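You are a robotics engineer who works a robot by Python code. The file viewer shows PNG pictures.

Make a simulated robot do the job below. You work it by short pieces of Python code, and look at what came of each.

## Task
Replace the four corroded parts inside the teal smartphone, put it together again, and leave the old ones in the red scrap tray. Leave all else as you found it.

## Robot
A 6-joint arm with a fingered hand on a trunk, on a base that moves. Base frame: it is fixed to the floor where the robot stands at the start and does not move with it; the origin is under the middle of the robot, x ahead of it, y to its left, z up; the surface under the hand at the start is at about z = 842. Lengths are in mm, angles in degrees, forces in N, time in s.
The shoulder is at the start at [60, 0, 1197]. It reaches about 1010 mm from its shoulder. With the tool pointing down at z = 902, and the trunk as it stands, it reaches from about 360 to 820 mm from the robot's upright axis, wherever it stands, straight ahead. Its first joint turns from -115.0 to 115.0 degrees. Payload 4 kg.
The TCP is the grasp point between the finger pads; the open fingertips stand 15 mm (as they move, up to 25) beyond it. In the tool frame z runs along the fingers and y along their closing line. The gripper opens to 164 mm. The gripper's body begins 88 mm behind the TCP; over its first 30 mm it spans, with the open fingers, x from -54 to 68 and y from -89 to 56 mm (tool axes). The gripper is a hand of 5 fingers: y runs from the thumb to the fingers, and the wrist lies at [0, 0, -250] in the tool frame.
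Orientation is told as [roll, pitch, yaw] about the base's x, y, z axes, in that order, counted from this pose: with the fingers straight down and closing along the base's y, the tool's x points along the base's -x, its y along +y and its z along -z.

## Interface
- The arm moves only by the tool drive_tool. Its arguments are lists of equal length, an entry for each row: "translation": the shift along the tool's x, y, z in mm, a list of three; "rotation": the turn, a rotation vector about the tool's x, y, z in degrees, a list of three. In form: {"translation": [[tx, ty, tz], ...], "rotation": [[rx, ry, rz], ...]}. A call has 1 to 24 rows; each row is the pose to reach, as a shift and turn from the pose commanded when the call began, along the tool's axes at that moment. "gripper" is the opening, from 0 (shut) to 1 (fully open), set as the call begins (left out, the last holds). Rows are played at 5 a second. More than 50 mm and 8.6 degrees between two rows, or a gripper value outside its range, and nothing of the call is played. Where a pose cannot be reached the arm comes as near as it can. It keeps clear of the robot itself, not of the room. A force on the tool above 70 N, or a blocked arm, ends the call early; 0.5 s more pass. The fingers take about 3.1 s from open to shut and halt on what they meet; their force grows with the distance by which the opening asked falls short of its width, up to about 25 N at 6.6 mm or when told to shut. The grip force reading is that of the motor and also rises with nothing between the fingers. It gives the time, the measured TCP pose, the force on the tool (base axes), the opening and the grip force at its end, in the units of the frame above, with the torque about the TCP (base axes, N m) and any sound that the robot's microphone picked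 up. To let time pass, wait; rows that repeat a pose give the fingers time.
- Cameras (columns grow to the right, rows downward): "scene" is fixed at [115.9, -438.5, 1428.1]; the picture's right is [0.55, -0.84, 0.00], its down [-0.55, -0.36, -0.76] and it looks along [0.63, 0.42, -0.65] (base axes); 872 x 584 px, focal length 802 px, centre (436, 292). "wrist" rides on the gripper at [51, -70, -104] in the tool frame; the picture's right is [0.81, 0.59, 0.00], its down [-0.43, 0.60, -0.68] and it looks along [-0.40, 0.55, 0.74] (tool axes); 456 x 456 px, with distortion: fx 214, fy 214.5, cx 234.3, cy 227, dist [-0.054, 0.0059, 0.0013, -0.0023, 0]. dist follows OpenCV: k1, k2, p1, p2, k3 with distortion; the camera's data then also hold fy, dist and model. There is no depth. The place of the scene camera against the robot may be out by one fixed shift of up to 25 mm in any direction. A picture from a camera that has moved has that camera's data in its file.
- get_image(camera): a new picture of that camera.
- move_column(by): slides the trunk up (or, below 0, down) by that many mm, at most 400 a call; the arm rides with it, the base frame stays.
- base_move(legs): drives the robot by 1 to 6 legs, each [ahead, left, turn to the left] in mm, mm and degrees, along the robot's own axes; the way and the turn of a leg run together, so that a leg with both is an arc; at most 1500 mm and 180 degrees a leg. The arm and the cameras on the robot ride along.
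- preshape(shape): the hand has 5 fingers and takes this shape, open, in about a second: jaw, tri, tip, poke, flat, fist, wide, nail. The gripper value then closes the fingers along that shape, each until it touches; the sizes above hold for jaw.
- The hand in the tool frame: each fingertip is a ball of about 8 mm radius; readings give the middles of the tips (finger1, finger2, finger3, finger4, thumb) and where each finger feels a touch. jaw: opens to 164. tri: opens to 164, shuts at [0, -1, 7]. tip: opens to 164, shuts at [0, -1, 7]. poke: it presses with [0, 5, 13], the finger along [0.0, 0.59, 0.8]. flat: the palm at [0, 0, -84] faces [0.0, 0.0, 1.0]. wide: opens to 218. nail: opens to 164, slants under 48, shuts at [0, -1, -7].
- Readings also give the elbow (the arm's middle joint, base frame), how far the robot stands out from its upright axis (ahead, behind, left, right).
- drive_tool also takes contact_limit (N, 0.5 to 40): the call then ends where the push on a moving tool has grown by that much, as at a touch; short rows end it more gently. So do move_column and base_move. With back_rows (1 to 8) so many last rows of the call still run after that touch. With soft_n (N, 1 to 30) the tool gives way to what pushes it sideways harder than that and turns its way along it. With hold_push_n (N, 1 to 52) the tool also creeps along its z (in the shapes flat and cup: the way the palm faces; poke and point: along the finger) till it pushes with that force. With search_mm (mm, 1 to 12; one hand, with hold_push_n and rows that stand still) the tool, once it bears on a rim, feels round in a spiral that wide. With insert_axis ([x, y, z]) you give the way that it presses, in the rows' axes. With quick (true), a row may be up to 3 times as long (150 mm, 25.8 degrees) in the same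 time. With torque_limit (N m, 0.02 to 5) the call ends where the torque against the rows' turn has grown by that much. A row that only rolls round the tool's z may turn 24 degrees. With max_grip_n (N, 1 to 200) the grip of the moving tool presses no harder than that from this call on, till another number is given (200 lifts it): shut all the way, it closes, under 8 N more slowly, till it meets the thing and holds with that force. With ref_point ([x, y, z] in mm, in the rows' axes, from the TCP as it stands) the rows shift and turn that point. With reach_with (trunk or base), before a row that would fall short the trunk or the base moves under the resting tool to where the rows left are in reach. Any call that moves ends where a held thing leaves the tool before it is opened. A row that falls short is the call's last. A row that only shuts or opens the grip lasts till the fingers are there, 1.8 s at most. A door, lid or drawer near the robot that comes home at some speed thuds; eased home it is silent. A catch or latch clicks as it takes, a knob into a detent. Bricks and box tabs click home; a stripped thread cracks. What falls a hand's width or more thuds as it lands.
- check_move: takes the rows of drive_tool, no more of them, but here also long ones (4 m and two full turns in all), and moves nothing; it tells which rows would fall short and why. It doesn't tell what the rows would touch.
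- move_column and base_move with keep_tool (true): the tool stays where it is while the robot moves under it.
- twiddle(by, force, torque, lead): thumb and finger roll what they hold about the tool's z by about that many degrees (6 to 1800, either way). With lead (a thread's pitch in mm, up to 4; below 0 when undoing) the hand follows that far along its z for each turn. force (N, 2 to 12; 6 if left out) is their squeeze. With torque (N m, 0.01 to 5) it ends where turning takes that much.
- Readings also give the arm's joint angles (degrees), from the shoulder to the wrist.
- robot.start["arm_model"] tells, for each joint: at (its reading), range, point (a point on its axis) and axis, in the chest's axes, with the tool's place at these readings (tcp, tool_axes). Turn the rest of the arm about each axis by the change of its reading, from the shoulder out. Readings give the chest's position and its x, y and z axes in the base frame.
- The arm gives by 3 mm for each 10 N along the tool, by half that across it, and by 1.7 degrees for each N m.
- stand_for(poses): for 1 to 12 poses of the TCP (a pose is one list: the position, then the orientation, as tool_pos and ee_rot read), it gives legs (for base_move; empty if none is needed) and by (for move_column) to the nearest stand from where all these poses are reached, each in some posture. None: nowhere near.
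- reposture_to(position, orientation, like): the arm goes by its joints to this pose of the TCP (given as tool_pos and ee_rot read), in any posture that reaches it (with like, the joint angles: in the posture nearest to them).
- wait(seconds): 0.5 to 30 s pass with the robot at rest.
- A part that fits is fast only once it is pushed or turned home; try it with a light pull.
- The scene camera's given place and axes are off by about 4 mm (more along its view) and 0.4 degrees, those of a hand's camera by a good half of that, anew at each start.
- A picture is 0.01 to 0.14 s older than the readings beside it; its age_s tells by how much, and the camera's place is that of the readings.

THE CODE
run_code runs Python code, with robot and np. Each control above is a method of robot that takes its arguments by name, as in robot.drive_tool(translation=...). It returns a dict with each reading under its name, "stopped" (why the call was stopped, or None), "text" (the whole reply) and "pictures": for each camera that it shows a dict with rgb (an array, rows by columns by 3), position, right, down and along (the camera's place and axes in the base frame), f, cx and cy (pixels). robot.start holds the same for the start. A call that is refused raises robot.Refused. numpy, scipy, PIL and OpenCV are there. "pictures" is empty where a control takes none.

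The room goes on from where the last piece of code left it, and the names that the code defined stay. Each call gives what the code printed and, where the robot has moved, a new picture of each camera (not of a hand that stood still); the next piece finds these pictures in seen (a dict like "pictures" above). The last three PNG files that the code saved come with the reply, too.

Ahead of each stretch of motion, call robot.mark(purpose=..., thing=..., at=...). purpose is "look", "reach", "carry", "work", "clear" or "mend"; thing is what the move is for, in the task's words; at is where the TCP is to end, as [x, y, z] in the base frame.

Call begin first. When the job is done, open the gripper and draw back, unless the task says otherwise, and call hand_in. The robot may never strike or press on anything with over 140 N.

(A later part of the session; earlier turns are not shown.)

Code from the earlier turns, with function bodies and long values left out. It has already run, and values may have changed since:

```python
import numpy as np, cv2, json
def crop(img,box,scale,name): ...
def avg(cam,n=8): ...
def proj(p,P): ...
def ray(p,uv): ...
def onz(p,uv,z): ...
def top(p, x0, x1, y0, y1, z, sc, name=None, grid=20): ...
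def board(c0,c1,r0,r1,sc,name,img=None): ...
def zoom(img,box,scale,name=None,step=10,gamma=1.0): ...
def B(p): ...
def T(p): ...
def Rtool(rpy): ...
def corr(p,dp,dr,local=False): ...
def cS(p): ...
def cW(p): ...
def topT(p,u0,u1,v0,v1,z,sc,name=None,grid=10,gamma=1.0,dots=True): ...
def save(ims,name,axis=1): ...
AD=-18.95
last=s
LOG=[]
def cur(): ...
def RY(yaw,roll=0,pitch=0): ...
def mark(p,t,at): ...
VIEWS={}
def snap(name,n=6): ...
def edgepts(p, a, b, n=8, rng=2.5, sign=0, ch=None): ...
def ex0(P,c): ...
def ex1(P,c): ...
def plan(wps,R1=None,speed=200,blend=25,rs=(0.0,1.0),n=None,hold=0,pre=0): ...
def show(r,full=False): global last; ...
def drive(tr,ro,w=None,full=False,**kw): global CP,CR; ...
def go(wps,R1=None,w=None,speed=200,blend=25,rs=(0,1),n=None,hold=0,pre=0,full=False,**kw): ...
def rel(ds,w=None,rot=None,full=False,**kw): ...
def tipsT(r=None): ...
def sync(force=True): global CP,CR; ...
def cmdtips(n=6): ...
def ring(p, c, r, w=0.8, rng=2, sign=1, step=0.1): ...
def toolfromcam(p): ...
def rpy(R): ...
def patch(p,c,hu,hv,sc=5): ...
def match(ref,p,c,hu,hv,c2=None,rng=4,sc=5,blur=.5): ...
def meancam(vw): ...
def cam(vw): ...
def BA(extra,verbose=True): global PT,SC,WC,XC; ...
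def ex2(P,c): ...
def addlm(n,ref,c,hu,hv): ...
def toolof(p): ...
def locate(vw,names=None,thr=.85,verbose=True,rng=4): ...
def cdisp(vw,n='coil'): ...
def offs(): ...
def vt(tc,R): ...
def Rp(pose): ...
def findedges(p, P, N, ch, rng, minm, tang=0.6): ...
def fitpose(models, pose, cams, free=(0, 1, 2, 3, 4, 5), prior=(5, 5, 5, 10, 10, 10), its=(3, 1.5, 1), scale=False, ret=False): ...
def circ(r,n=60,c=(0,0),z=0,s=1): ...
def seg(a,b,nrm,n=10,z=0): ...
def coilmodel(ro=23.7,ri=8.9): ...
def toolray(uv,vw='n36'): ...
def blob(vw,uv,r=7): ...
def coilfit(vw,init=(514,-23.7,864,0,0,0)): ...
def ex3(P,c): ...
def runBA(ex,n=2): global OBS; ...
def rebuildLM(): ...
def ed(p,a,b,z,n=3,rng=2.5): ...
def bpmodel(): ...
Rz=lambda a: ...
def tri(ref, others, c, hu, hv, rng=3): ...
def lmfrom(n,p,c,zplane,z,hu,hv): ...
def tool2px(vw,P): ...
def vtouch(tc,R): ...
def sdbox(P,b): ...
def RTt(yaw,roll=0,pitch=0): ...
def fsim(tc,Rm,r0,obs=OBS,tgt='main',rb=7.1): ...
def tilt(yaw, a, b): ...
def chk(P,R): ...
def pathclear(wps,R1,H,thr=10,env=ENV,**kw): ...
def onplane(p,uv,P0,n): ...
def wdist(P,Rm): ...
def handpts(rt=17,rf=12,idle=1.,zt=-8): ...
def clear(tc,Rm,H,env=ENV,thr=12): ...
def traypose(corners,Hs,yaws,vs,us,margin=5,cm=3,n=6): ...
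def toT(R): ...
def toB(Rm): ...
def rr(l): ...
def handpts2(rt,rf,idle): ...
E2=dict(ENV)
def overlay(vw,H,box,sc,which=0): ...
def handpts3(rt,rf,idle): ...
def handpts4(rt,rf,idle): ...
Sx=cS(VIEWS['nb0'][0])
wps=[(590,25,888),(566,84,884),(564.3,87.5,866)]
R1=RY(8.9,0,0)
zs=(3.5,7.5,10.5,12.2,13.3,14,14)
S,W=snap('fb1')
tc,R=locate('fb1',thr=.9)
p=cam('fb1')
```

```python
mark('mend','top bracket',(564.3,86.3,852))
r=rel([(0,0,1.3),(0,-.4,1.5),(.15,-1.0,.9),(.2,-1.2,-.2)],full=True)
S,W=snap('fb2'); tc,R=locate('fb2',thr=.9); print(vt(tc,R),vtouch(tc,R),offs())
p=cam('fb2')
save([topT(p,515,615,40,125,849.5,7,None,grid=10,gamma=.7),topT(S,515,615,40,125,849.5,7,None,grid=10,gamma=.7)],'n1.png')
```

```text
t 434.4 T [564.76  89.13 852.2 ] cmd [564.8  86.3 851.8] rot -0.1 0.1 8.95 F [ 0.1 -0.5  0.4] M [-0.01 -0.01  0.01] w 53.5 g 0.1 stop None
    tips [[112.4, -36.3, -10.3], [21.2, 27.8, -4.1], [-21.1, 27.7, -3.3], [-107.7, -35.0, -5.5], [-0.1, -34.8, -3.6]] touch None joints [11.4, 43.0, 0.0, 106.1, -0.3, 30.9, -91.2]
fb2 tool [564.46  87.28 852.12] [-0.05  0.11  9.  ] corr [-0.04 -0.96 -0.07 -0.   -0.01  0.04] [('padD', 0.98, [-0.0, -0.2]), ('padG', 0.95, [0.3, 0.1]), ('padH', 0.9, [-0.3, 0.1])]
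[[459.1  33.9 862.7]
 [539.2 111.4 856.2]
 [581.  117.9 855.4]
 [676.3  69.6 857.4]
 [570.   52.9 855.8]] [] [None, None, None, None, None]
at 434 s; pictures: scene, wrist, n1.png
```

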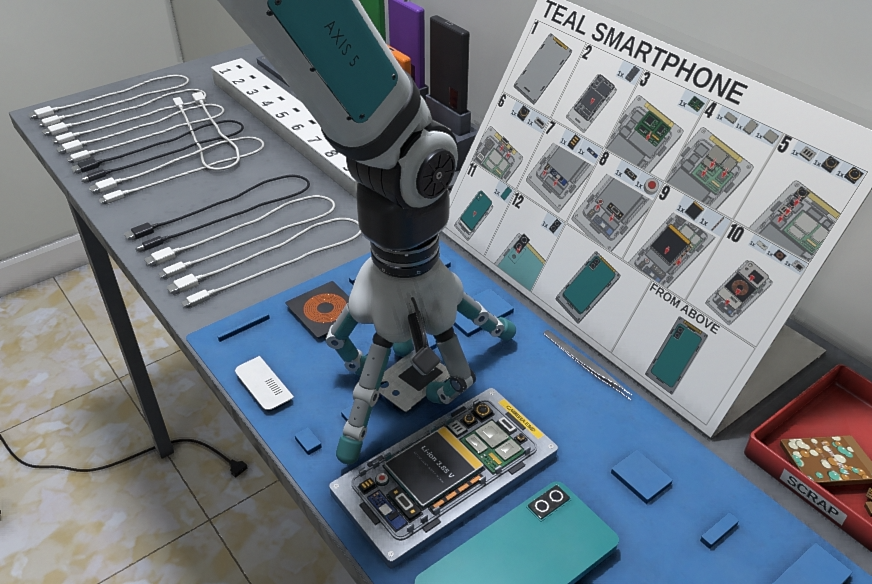

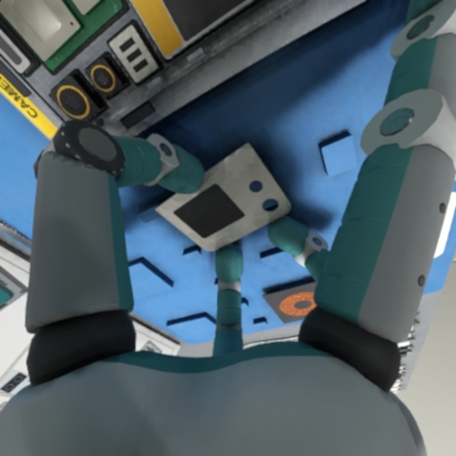

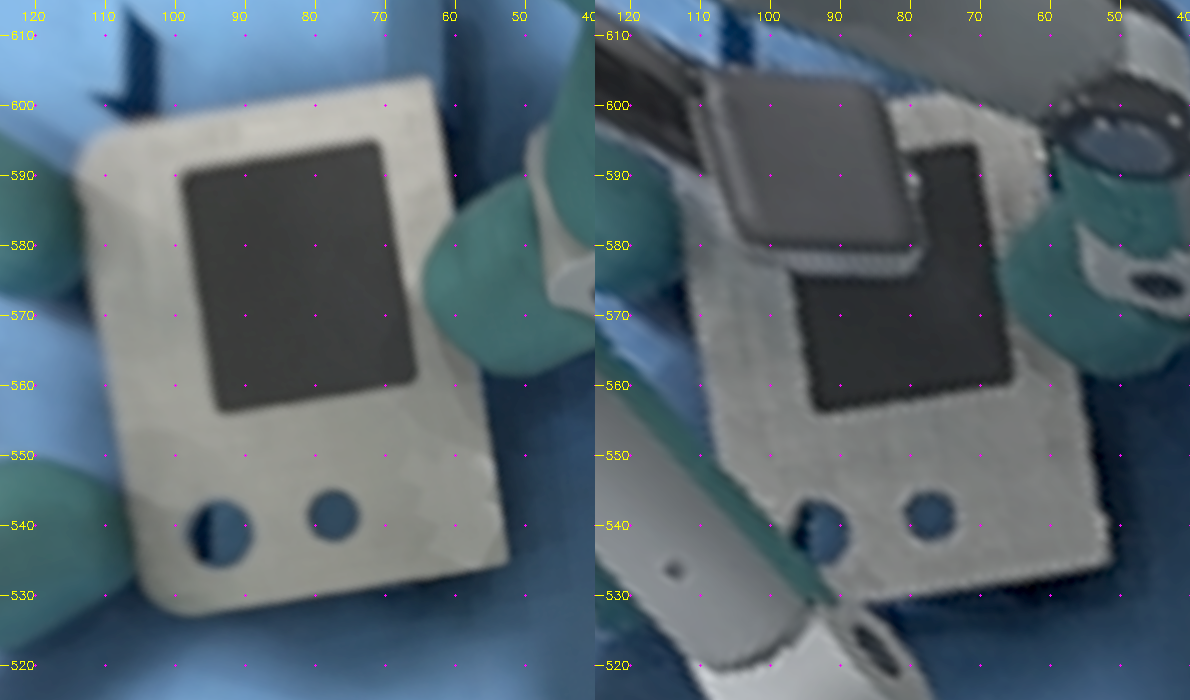

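```python
mark('reach','top bracket',(564.5,86.5,851))
r=rel([(0,0,-.4),(0,0,-1.1),(0,0,-1.3),(0,0,-1.3)],w=0,max_grip_n=4,full=True)
S,W=snap('fb3'); tc,R=locate('fb3',thr=.9); print(vt(tc,R),vtouch(tc,R),offs())
p=cam('fb3')
save([topT(p,515,615,40,125,849.5,7,None,grid=10,gamma=.7),topT(S,515,615,40,125,849.5,7,None,grid=10,gamma=.7)],'n1.png')
save([zoom(VIEWS[k][1]['rgb'],(140,120,320,280),4,step=0,gamma=.7) for k in('br12','fb3')],'n2.png')
```

```text
t 435.7 T [565.08  88.82 851.9 ] cmd [564.8  86.3 850.5] rot -0.4 -0.2 9.05 F [-0.5  1.3  4.6] M [-0.13 -0.15  0.01] w 45.6 g 0.0 stop None
    touch [None, [542.2, 104.5, 850.7], [578.1, 112.0, 851.5], None, [569.2, 57.6, 849.8]]
    tips [[112.4, -36.3, -10.3], [18.0, 23.3, -5.9], [-17.1, 25.0, -5.9], [-109.0, -34.4, -7.6], [-0.1, -35.2, -5.2]] touch [None, [20.1, 19.1, 1.0], [-16.5, 20.8, 0.3], None, [0.9, -31.5, 2.3]] joints [11.4, 43.0, 0.0, 106.2, -0.6, 30.5, -90.9]
fb3 tool [564.3   86.83 852.11] [-0.28 -0.13  8.96] corr [-0.31 -0.85 -0.47  0.04 -0.01  0.03] [('padD', 0.98, [-0.1, -0.2]), ('padG', 0.95, [0.1, 0.1])]
[[458.9  33.5 862.3]
 [542.9 107.1 857.9]
 [577.3 114.2 857.9]
 [677.3  69.9 860.1]
 [569.9  52.1 857.5]] [None, [541.5, 102.6, 851.0], [577.4, 109.9, 851.7], None, [568.3, 55.6, 850.0]] [None, [2.1, -4.2, 6.9], [0.6, -4.2, 6.2], None, [1.0, 3.7, 7.5]]
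at 436 s; pictures: scene, wrist, n1.png, n2.png
```

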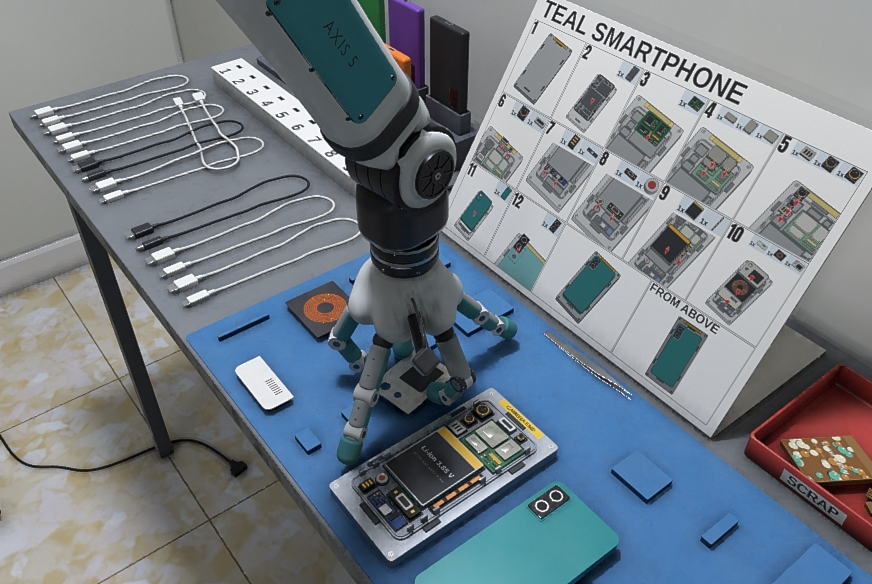

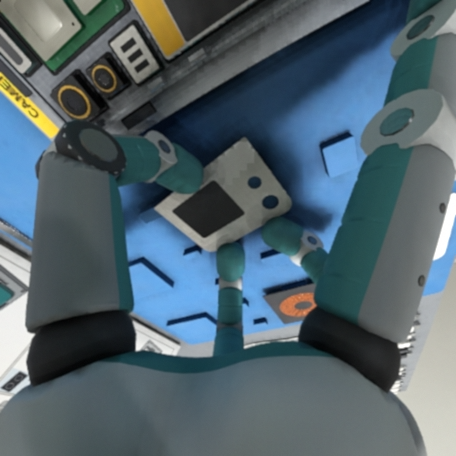

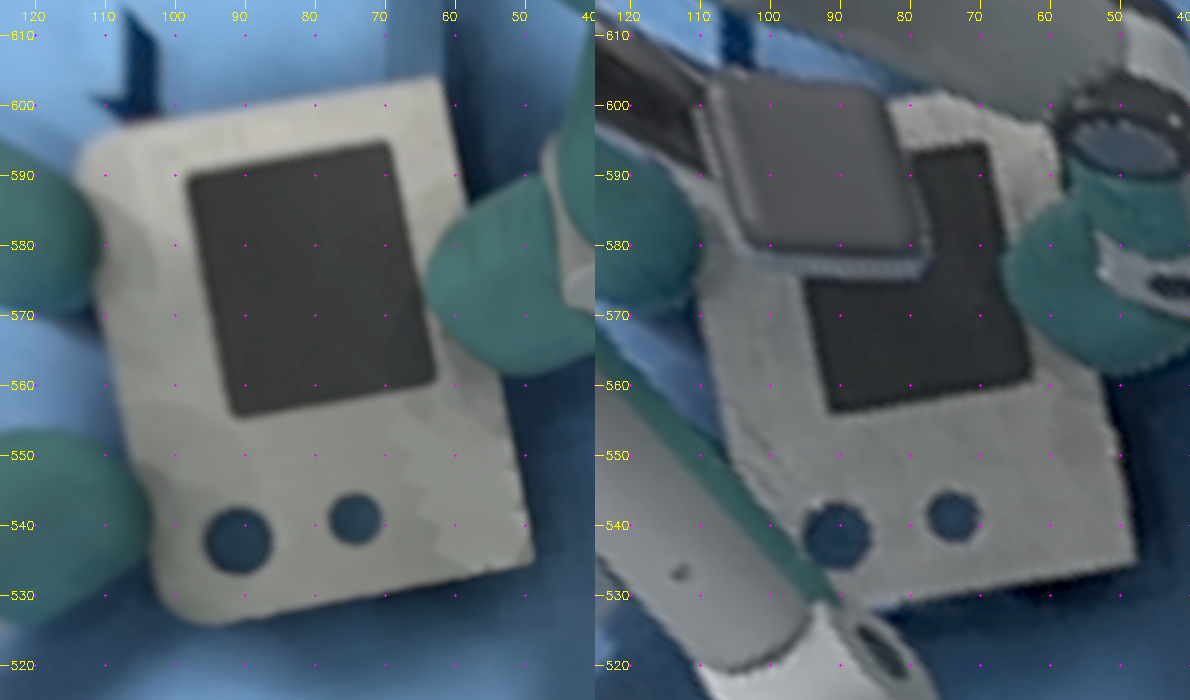

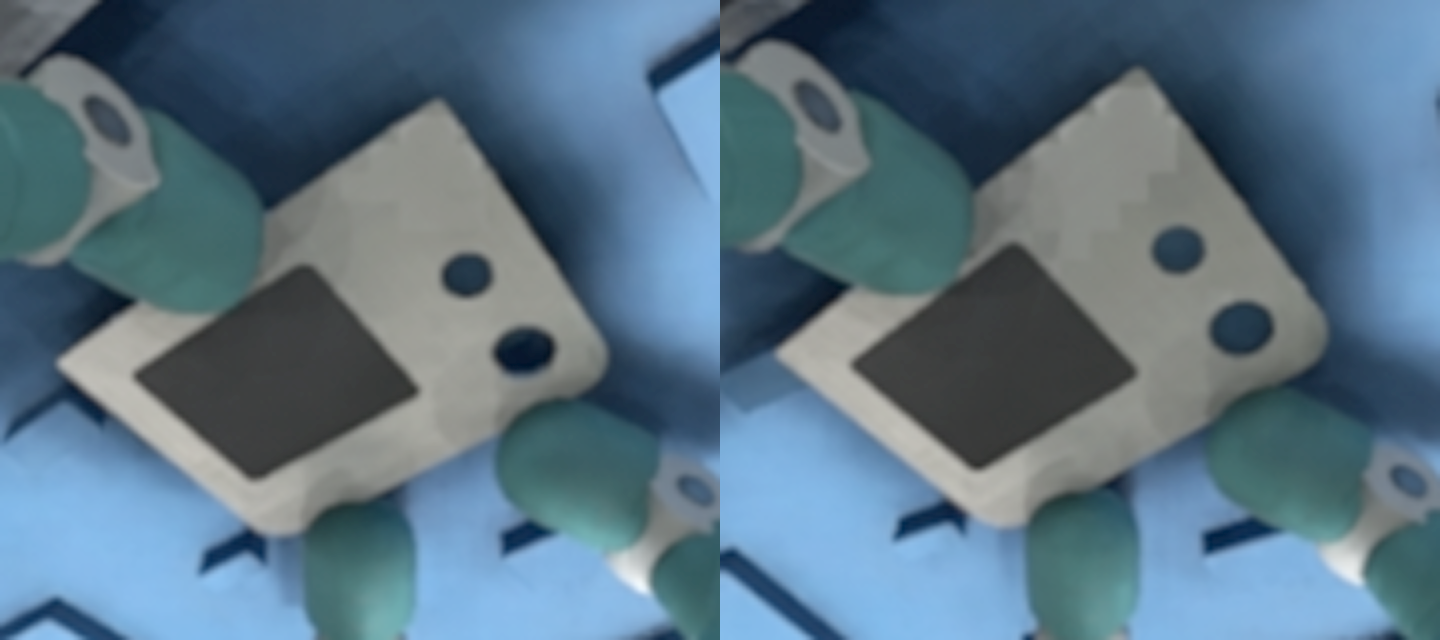

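```python
g=robot.get_image(camera='wrist'); print(g['text'][:900])
save([zoom(g['pictures']['wrist']['rgb'],(140,120,320,280),5,step=0,gamma=.7)],'n2.png')
```

```text
taken
at 436 s; pictures: n2.png
```

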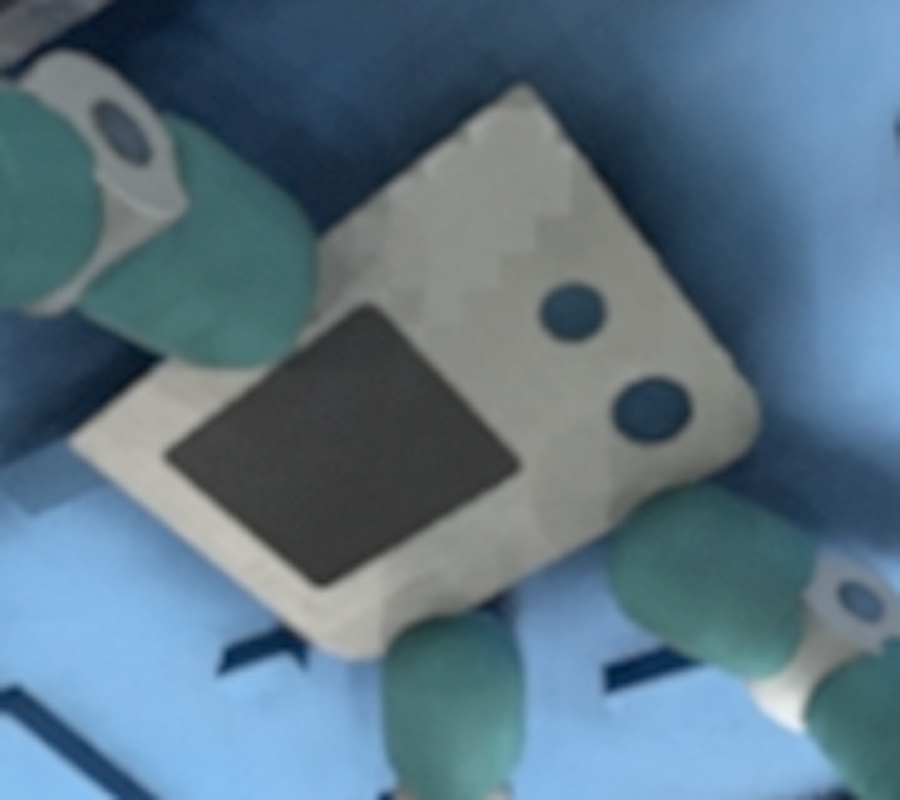

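```python
r=show(robot.wait(seconds=.5),True)
S,W=snap('fb4'); tc,R=locate('fb4',thr=.9); print(vt(tc,R),vtouch(tc,R),offs(),rr(last))
p=cam('fb4')
save([topT(p,515,615,40,125,849.5,7,None,grid=10,gamma=.7),topT(S,515,615,40,125,849.5,7,None,grid=10,gamma=.7)],'n1.png')
```

```text
t 436.2 T [565.05  88.91 852.4 ] cmd [564.8  86.3 850.5] rot -0.4 -0.2 9.05 F [-0.6  2.   5.5] M [-0.13 -0.    0.06] w 43.7 g 0.1 stop None
    {'mean force': [-0.02, 1.36, 4.85]}
    touch [None, None, [579.2, 110.3, 850.2], None, [569.2, 56.3, 849.8]]
    tips [[112.4, -36.3, -10.3], [16.3, 23.1, -7.2], [-16.5, 24.6, -4.6], [-109.0, -34.4, -7.6], [-0.1, -35.8, -3.8]] touch [None, None, [-17.3, 18.9, 2.1], None, [1.0, -32.8, 2.8]] joints [11.3, 43.0, 0.0, 106.2, -0.7, 30.6, -90.8]
fb4 tool [564.26  86.9  852.65] [-0.32 -0.13  8.97] corr [-0.35 -0.87 -0.38  0.04 -0.    0.02] [('padD', 0.98, [-0.1, -0.2]), ('padG', 0.95, [0.1, 0.0])]
[[458.9  33.6 862.9]
 [544.5 107.2 859.7]
 [576.7 113.8 857.1]
 [677.3  70.  860.7]
 [569.9  51.6 856.6]] [None, None, [578.4, 108.3, 850.5], None, [568.4, 54.3, 850.0]] [None, None, [-0.8, -5.7, 6.7], None, [1.1, 3.0, 6.6]] ([118, 28, 30, 114, 36], [-10, -7, -5, -8, -4])
at 436 s; pictures: scene, wrist, n1.png
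```

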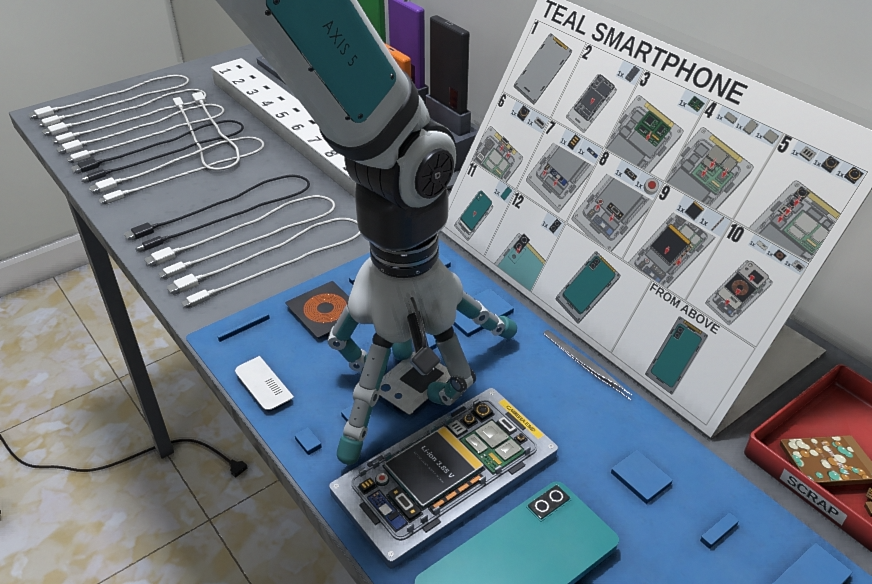

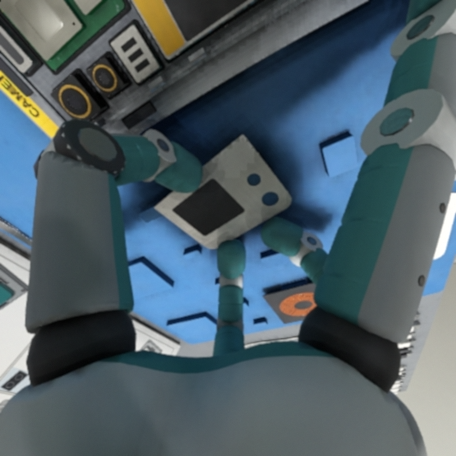

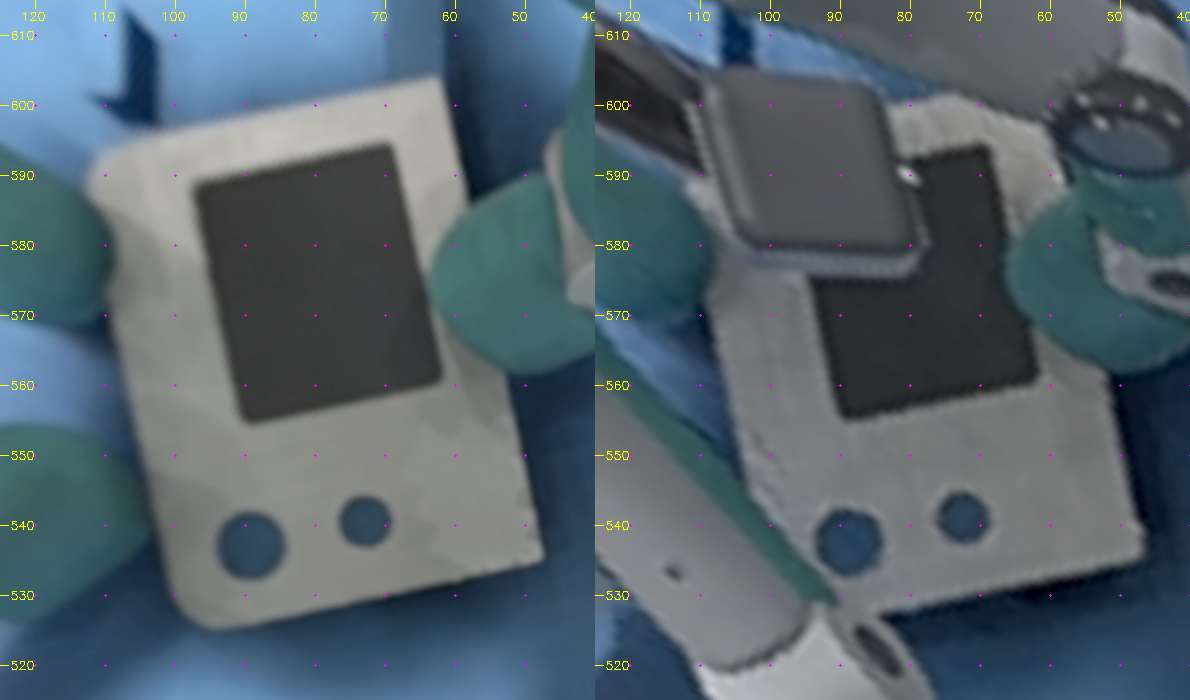

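```python
mark('mend','top bracket',(563,85.5,851.3))
ax=np.array([.98,.2,0])
rows=[((0,0,1.4),0),((0,0,2.5),0),((0,-.2,2.6),0),((-.4,-.5,2.1),.3),((-1.1,-.8,1.3),.7),((-1.5,-.9,.7),1),((-1.5,-.9,.7),1)]
r=rel([a for a,k in rows],rot=[k*(-2.7*ax+[0,0,3.1]) for a,k in rows],w=55.5,full=True)
S,W=snap('fb5'); tc,R=locate('fb5',thr=.9); print(vt(tc,R),vtouch(tc,R),offs(),rr(last))
p=cam('fb5')
save([topT(p,515,615,40,125,849.5,7,None,grid=10,gamma=.7),topT(S,515,615,40,125,849.5,7,None,grid=10,gamma=.7)],'n1.png')
```

```text
t 437.8 T [562.44  84.21 850.6 ] cmd [563.3  85.4 851.2] rot -2.6 -0.2 11.95 F [-0.1 -1.   0.2] M [0.   0.02 0.02] w 55.2 g 0.0 stop None
    tips [[112.4, -36.3, -10.3], [21.4, 28.4, -4.1], [-20.7, 29.1, -3.6], [-109.0, -34.4, -7.6], [0.2, -36.3, -2.8]] touch None joints [10.3, 42.8, 0.0, 106.7, -5.1, 30.2, -88.9]
fb5 tool [562.79  85.61 851.75] [-2.54 -0.23 12.09] corr [ 0.92  0.3   0.94 -0.09 -0.03  0.  ] [('padD', 0.94, [-0.2, 0.0]), ('padG', 0.95, [0.1, 0.0]), ('batY', 0.9, [0.0, 0.0])]
[[460.3  27.  863.2]
 [535.9 109.  854.5]
 [576.9 118.5 854.1]
 [676.5  75.2 861.3]
 [570.2  50.2 856.2]] [] [None, None, None, None, None] ([118, 36, 36, 114, 36], [-10, -4, -4, -8, -3])
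at 438 s; pictures: scene, wrist, n1.png
```

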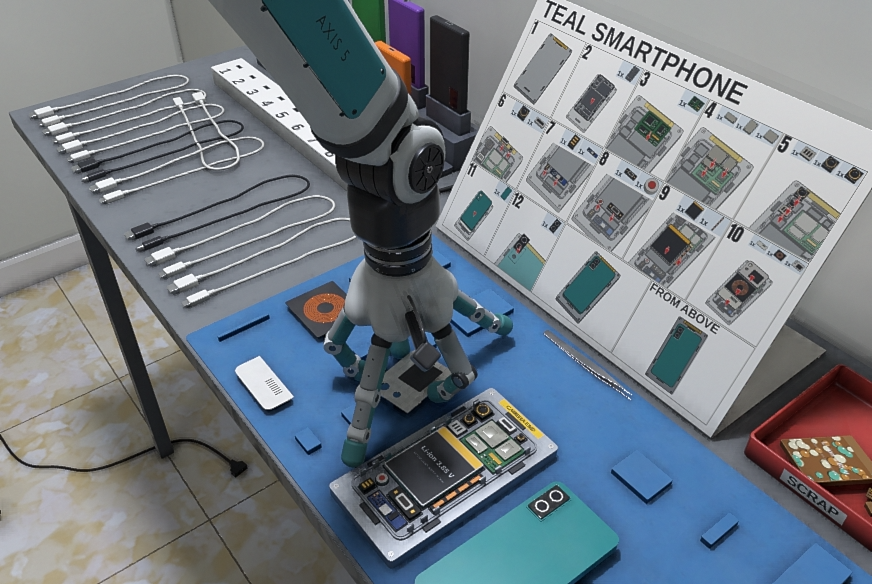

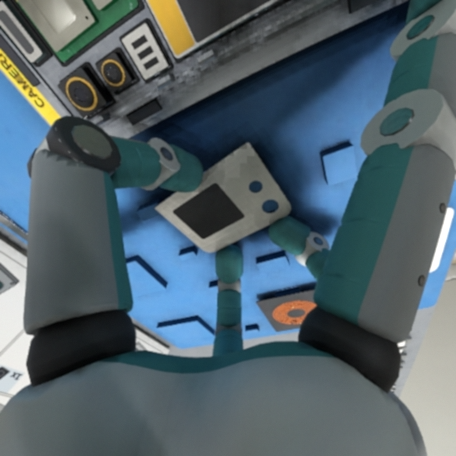

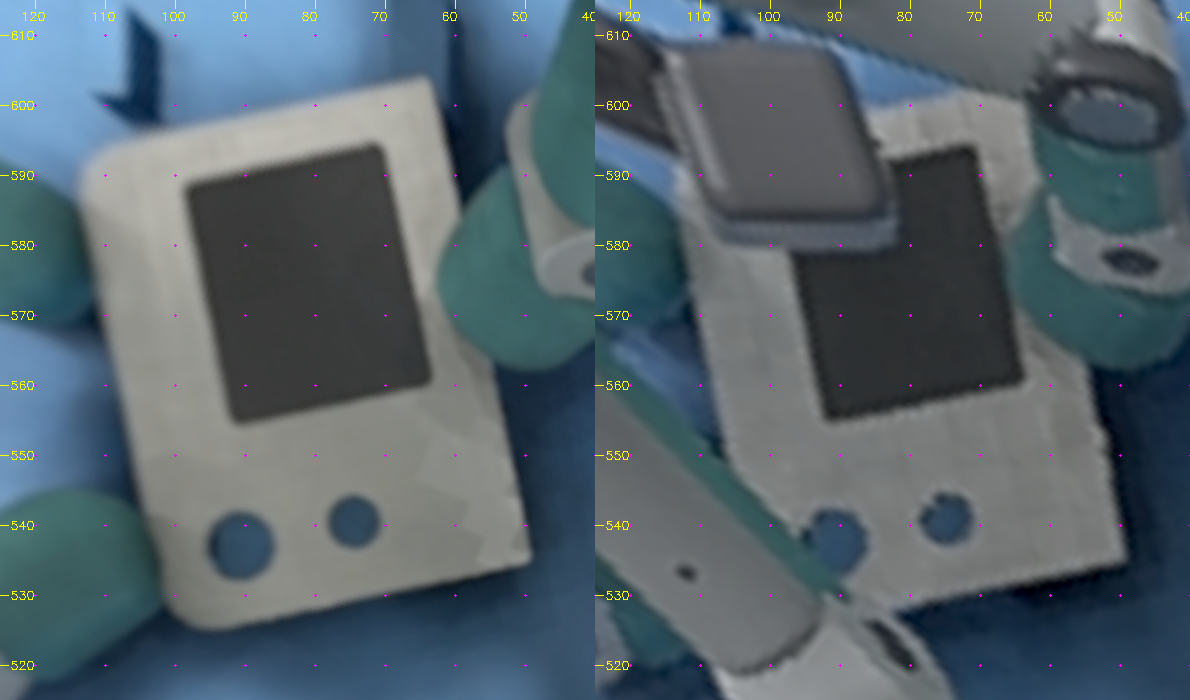

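```python
mark('reach','top bracket',(563,85.8,850))
r=rel([(0,.3,-.6),(0,.4,-1.1),(0,.4,-1.5),(0,.4,-1.5),(0,.4,-1.5),(0,.4,-1.5)],w=0,max_grip_n=4,full=True)
S,W=snap('fb6'); tc,R=locate('fb6',thr=.9); print(vt(tc,R),vtouch(tc,R),offs(),rr(last))
p=cam('fb6')
save([topT(p,515,615,40,125,849.5,7,None,grid=10,gamma=.7),topT(S,515,615,40,125,849.5,7,None,grid=10,gamma=.7)],'n1.png')
save([zoom(VIEWS[k][1]['rgb'],(140,120,320,280),4,step=0,gamma=.7) for k in('br12','fb6')],'n2.png')
```

```text
t 441.2 T [563.02  89.28 852.4 ] cmd [563.3  85.8 849.7] rot -2.7 -0.4 11.85 F [-1.9  4.9  8.4] M [0.06 0.01 0.03] w 0.0 g 4.4 stop None
    {'mean force': [-0.19, 4.51, 8.39]}
    touch [None, None, [561.6, 90.5, 851.9], None, None]
    tips [[102.1, -32.6, -0.8], [6.2, 3.4, -3.8], [-6.1, 4.6, -4.3], [-102.1, -33.0, -2.6], [-0.1, -8.0, -6.8]] touch [None, None, [1.1, 1.5, 0.4], None, None] joints [10.1, 42.7, 0.0, 106.6, -5.0, 30.3, -88.8]
fb6 tool [564.21  87.72 851.59] [-2.32 -0.07 11.47] corr [ 0.82 -1.68 -0.88  0.   -0.09  0.63] [('clampL3', 0.93, [0.9, -0.9]), ('bpB', 0.92, [-0.1, 0.3]), ('batY', 0.9, [-0.4, 0.1])]
[[470.6  35.5 853.6]
 [557.4  90.  855.2]
 [569.2  93.6 855.7]
 [670.8  75.8 855.6]
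 [565.8  80.2 858.7]] [None, None, [562.8, 89.0, 851.1], None, None] [None, None, [7.2, -3.1, 4.7], None, None] ([107, 7, 8, 107, 8], [-1, -4, -4, -3, -7])
at 441 s; pictures: scene, wrist, n1.png, n2.png
```

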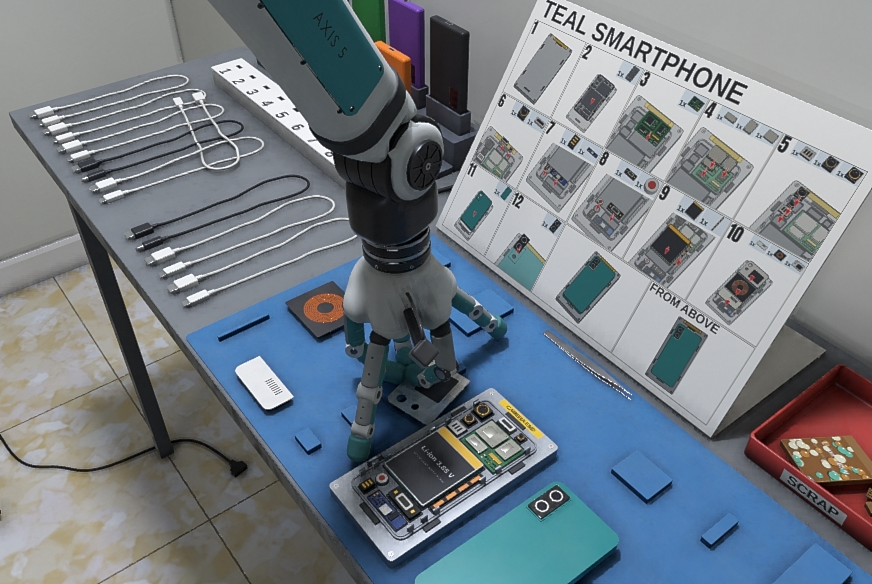

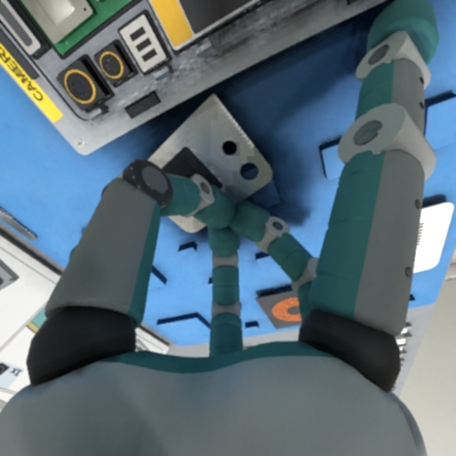

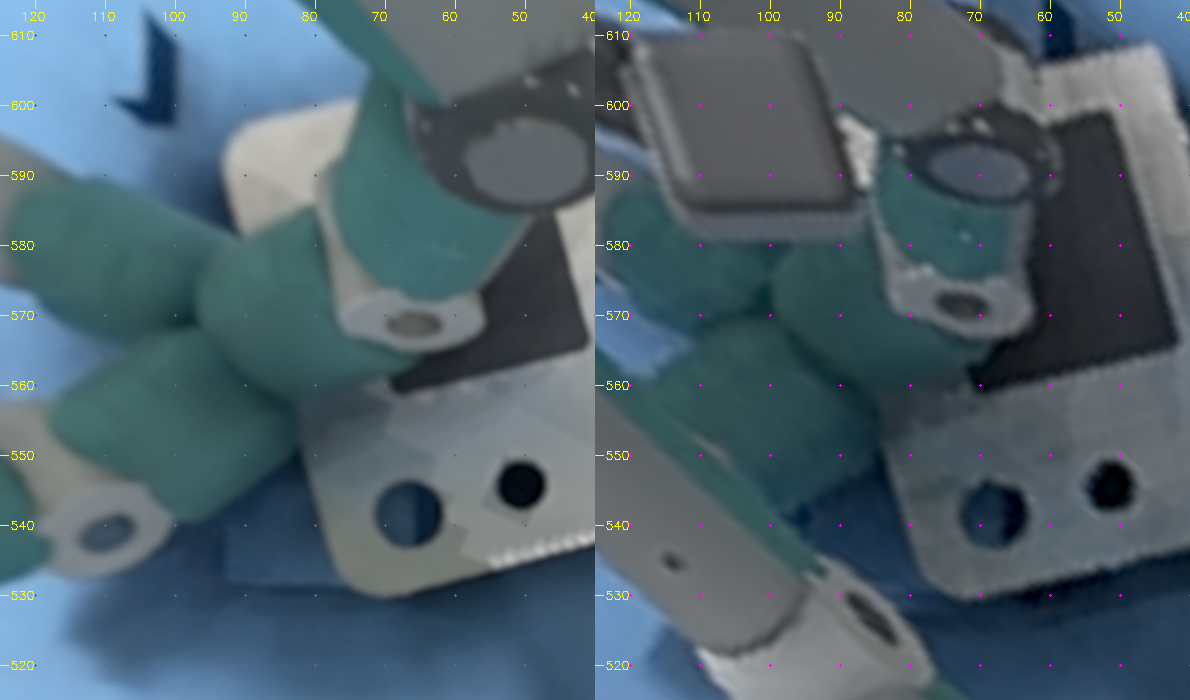

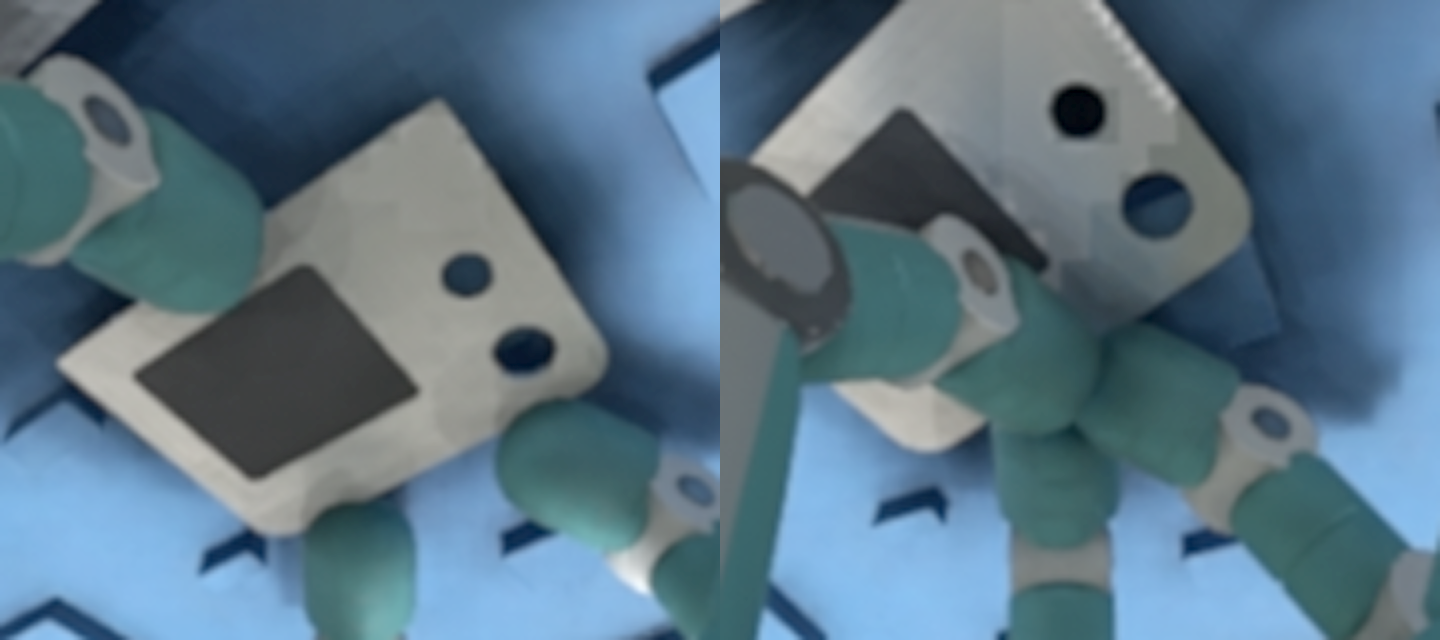

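```python
S0=cS(VIEWS['b5'][0])
save([topT(S0,515,630,15,125,848.3,6,None,grid=10),topT(S,515,630,15,125,849.5,6,None,grid=10,gamma=.7)],'n1.png')
pts=[]
for i,l in enumerate(LOG):
    t=l.get('touch')
    if t and t[4] is not None:
        f=l['fingertips'][4]
        if 29<-f[1]<70: print(i,'w',l['width'],'g',l['grasp_force'],'Fz',round(l['force'][2],1),'ball',f[1:],'touch',t[4][1:],'off',(np.array(t[4])-f).round(1)[1:])
```

```text
4 w 68.2 g 17.8 Fz 9.8 ball [-39.6, 3.1] touch [-42.7, 11.8] off [-3.1  8.7]
8 w 85.3 g 13.4 Fz -1.1 ball [-50.7, 5.7] touch [-45.0, 5.9] off [5.7 0.2]
13 w 79.9 g 13.9 Fz -0.5 ball [-47.8, 6.3] touch [-42.3, 5.4] off [ 5.5 -0.9]
14 w 79.5 g 13.8 Fz -0.3 ball [-49.0, 7.1] touch [-44.1, 6.8] off [ 4.9 -0.3]
15 w 77.9 g 14.1 Fz 0.1 ball [-49.0, 7.1] touch [-43.2, 6.6] off [ 5.8 -0.5]
16 w 78.2 g 14.4 Fz 2.1 ball [-50.3, 7.3] touch [-44.3, 7.5] off [6.  0.2]
17 w 78.2 g 13.8 Fz -1.2 ball [-50.3, 7.3] touch [-45.1, 7.8] off [5.2 0.5]
18 w 79.8 g 14.3 Fz 0.5 ball [-50.3, 7.3] touch [-44.7, 7.1] off [ 5.6 -0.2]
24 w 91.4 g 0.0 Fz -0.4 ball [-64.6, 7.0] touch [-60.3, 11.7] off [4.3 4.7]
25 w 74.1 g 6.1 Fz -0.9 ball [-60.1, 5.8] touch [-54.4, 6.1] off [5.7 0.3]
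26 w 75.2 g 6.1 Fz 1.3 ball [-61.7, 7.4] touch [-56.2, 6.0] off [ 5.5 -1.4]
27 w 74.6 g 9.3 Fz 0.3 ball [-60.1, 6.6] touch [-53.8, 5.7] off [ 6.3 -0.9]
28 w 72.6 g 4.8 Fz 2.5 ball [-58.0, 6.2] touch [-54.8, 11.5] off [3.2 5.3]
29 w 69.5 g 5.4 Fz 2.0 ball [-56.9, 6.6] touch [-53.2, 11.9] off [3.7 5.3]
30 w 61.2 g 9.9 Fz 6.4 ball [-51.3, 6.1] touch [-53.0, 12.1] off [-1.7  6. ]
31 w 59.1 g 10.0 Fz 0.8 ball [-50.1, 5.9] touch [-53.0, 14.4] off [-2.9  8.5]
35 w 71.7 g 4.2 Fz 2.6 ball [-62.4, 6.7] touch [-58.9, 10.0] off [3.5 3.3]
36 w 71.3 g 4.0 Fz 2.1 ball [-62.4, 6.7] touch [-57.4, 8.6] off [5.  1.9]
46 w 82.4 g 2.3 Fz 0.6 ball [-66.1, 6.2] touch [-60.0, 7.3] off [6.1 1.1]
47 w 82.4 g 1.8 Fz 0.3 ball [-66.1, 6.2] touch [-60.2, 7.5] off [5.9 1.3]
48 w 81.8 g 2.0 Fz 1.8 ball [-64.1, 6.8] touch [-59.3, 7.1] off [4.8 0.3]
49 w 80.2 g 4.7 Fz 2.6 ball [-62.5, 5.7] touch [-57.9, 6.9] off [4.6 1.2]
50 w 85.2 g 5.1 Fz 2.7 ball [-58.6, 6.5] touch [-53.2, 9.6] off [5.4 3.1]
51 w 84.8 g 4.5 Fz 1.7 ball [-56.7, 5.5] touch [-54.2, 9.4] off [2.5 3.9]
52 w 85.0 g 5.3 Fz 0.1 ball [-54.7, 6.1] touch [-52.3, 3.9] off [ 2.4 -2.2]
53 w 86.6 g 4.7 Fz -0.6 ball [-53.6, 6.4] touch [-51.7, -5.2] off [  1.9 -11.6]
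54 w 85.8 g 3.3 Fz -0.6 ball [-55.6, 5.7] touch [-52.0, -5.1] off [  3.6 -10.8]
55 w 86.5 g 2.4 Fz 1.7 ball [-55.6, 5.7] touch [-57.4, 11.9] off [-1.8  6.2]
69 w 56.6 g 0.0 Fz 1.3 ball [-36.5, -1.9] touch [-35.3, 7.0] off [1.2 8.9]
72 w 54.0 g 0.0 Fz 2.6 ball [-34.9, -3.8] touch [-32.5, 4.2] off [2.4 8. ]
73 w 50.9 g 4.4 Fz 3.7 ball [-33.2, -5.5] touch [-29.4, 2.1] off [3.8 7.6]
74 w 49.9 g 4.4 Fz 4.9 ball [-32.1, -6.2] touch [-30.3, 1.5] off [1.8 7.7]
75 w 50.1 g 4.6 Fz 0.7 ball [-32.1, -6.2] touch [-30.2, 1.3] off [1.9 7.5]
76 w 50.1 g 4.7 Fz 0.4 ball [-32.1, -6.2] touch [-29.9, 0.9] off [2.2 7.1]
77 w 50.1 g 4.4 Fz -0.6 ball [-32.1, -6.2] touch [-29.8, 1.2] off [2.3 7.4]
78 w 50.1 g 4.5 Fz 0.3 ball [-32.1, -6.2] touch [-29.7, 1.5] off [2.4 7.7]
105 w 67.6 g 0.0 Fz 0.9 ball [-41.9, 4.0] touch [-43.4, 13.2] off [-1.5  9.2]
106 w 67.9 g 0.1 Fz 4.9 ball [-40.7, 4.1] touch [-42.7, 13.7] off [-2.   9.6]
109 w 66.4 g 0.2 Fz 6.8 ball [-40.7, 3.3] touch [-42.0, 11.7] off [-1.3  8.4]
110 w 63.3 g 4.2 Fz 5.6 ball [-38.0, 0.4] touch [-38.7, 9.2] off [-0.7  8.8]
111 w 62.9 g 6.0 Fz 4.6 ball [-39.0, 0.3] touch [-39.6, 8.7] off [-0.6  8.4]
114 w 54.7 g 0.1 Fz 1.9 ball [-34.4, -3.4] touch [-33.3, 6.3] off [1.1 9.7]
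115 w 54.7 g 0.1 Fz 3.6 ball [-34.6, -4.1] touch [-33.0, 5.0] off [1.6 9.1]
116 w 52.5 g 5.3 Fz 6.7 ball [-33.5, -4.9] touch [-31.1, 2.5] off [2.4 7.4]
117 w 52.4 g 13.5 Fz 7.6 ball [-33.5, -4.9] touch [-30.9, 2.8] off [2.6 7.7]
118 w 52.4 g 13.1 Fz -1.2 ball [-33.2, -3.5] touch [-29.6, 4.0] off [3.6 7.5]
119 w 48.9 g 13.1 Fz 0.2 ball [-33.5, -4.8] touch [-30.5, 2.1] off [3.  6.9]
155 w 56.0 g 0.0 Fz 1.1 ball [-35.2, -1.8] touch [-34.4, 5.1] off [0.8 6.9]
156 w 54.1 g 4.5 Fz 2.5 ball [-35.1, -3.1] touch [-33.1, 5.2] off [2.  8.3]
157 w 54.0 g 4.2 Fz -1.2 ball [-35.8, -3.6] touch [-34.0, 5.6] off [1.8 9.2]
158 w 54.3 g 4.7 Fz -0.5 ball [-35.8, -3.6] touch [-34.0, 6.1] off [1.8 9.7]
159 w 55.0 g 4.8 Fz -0.1 ball [-35.3, -3.2] touch [-33.2, 4.8] off [2.1 8. ]
160 w 54.5 g 4.1 Fz 0.8 ball [-35.3, -3.2] touch [-33.4, 4.9] off [1.9 8.1]
180 w 45.6 g 0.0 Fz 4.6 ball [-35.2, -5.2] touch [-31.5, 2.3] off [3.7 7.5]
181 w 43.7 g 0.1 Fz 5.5 ball [-35.8, -3.8] touch [-32.8, 2.8] off [3.  6.6]
at 441 s; pictures: n1.png
```

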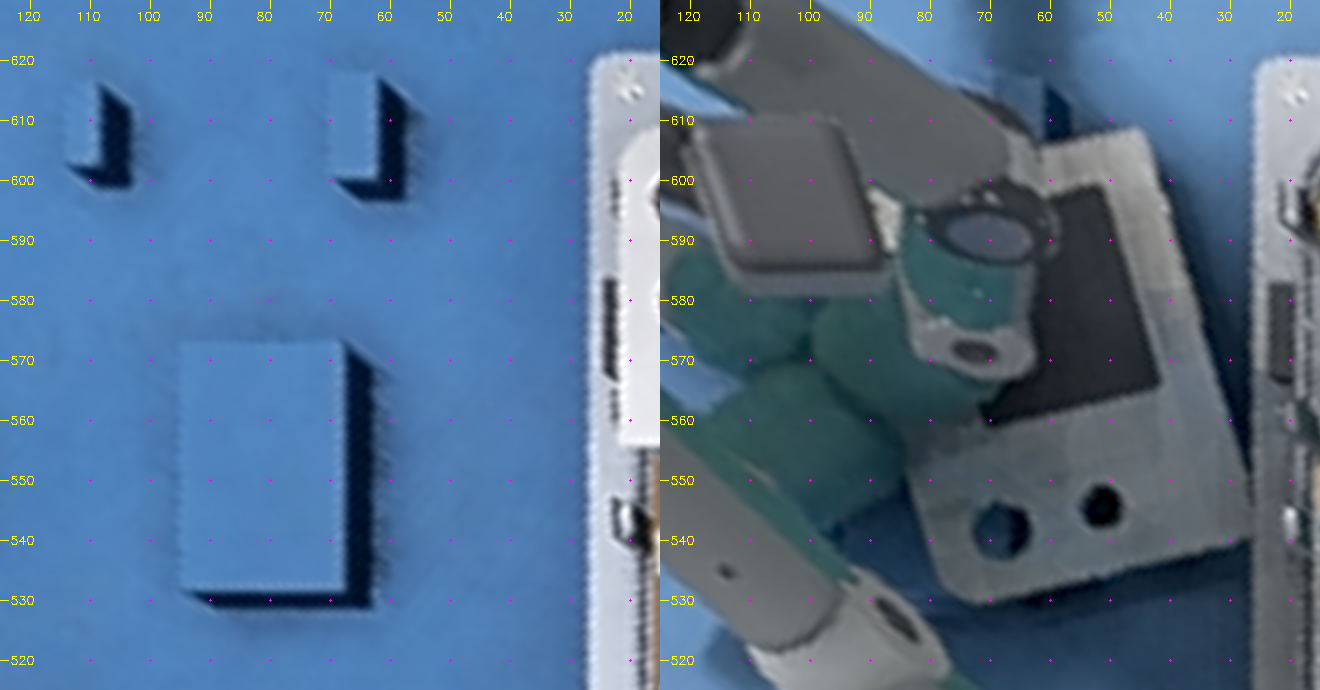

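```python
mark('mend','top bracket',(578.3,73.3,872))
r=rel([(-.3,2.5,2.5),(-.8,5.5,4.5),(-1,6.5,9),(1,5,16)])
go([(572,82,877),(578.3,73.3,873)],RY(0,5,0),w=66,speed=60,blend=8,max_grip_n=200,hold=2,full=True)
S,W=snap('fb7'); tc,R=locate('fb7',thr=.88); print(vt(tc,R),rr(last))
p=cam('fb7')
save([topT(p,520,625,10,105,846,6,None,grid=10,gamma=.7),topT(S,520,625,10,105,846,6,None,grid=10,gamma=.7)],'n1.png')
```

```text
t 442.4 T [563.29  90.95 865.8 ] cmd [564.3  90.8 865.7] rot -2.5 -0.3 12.05 F [-0.3  0.1  0. ] M [-0.02  0.02  0.01] w 0.0 g 4.5 stop None
t 443.7 T [578.18  74.39 873.2 ] cmd [578.3  73.3 873. ] rot 4.9 0.2 0.15 F [ 0.6 -0.5 -0.4] M [ 0.01 -0.01 -0.04] w 66.0 g 0.1 stop None
    {'mean force': [0.47, 0.18, 0.32]}
    tips [[112.3, -37.5, -11.1], [24.2, 32.8, 2.9], [-24.5, 33.1, 2.8], [-111.7, -35.5, -9.8], [0.1, -39.5, 2.7]] touch None joints [15.4, 41.5, 0.0, 104.4, 8.7, 34.0, -93.8]
fb7 tool [577.87  73.36 874.  ] [4.89 0.05 0.15] corr [-0.69 -0.16  0.16 -0.   -0.07  0.09] [('padD', 0.99, [0.1, -0.1]), ('padG', 0.94, [-0.1, -0.0]), ('padH', 0.95, [-0.1, 0.3]), ('sh2', 0.98, [0.1, 1.3]), ('clampL3', 0.89, [0.5, -1.5]), ('earS', 0.91, [-0.6, -0.2])]
[[465.7  34.8 882. ]
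 [553.6 106.2 873.9]
 [602.3 106.6 874. ]
 [689.7  37.5 880.6]
 [577.9  34.2 867.9]] ([118, 41, 41, 117, 40], [-11, 3, 3, -10, 3])
at 444 s; pictures: scene, wrist, n1.png
```

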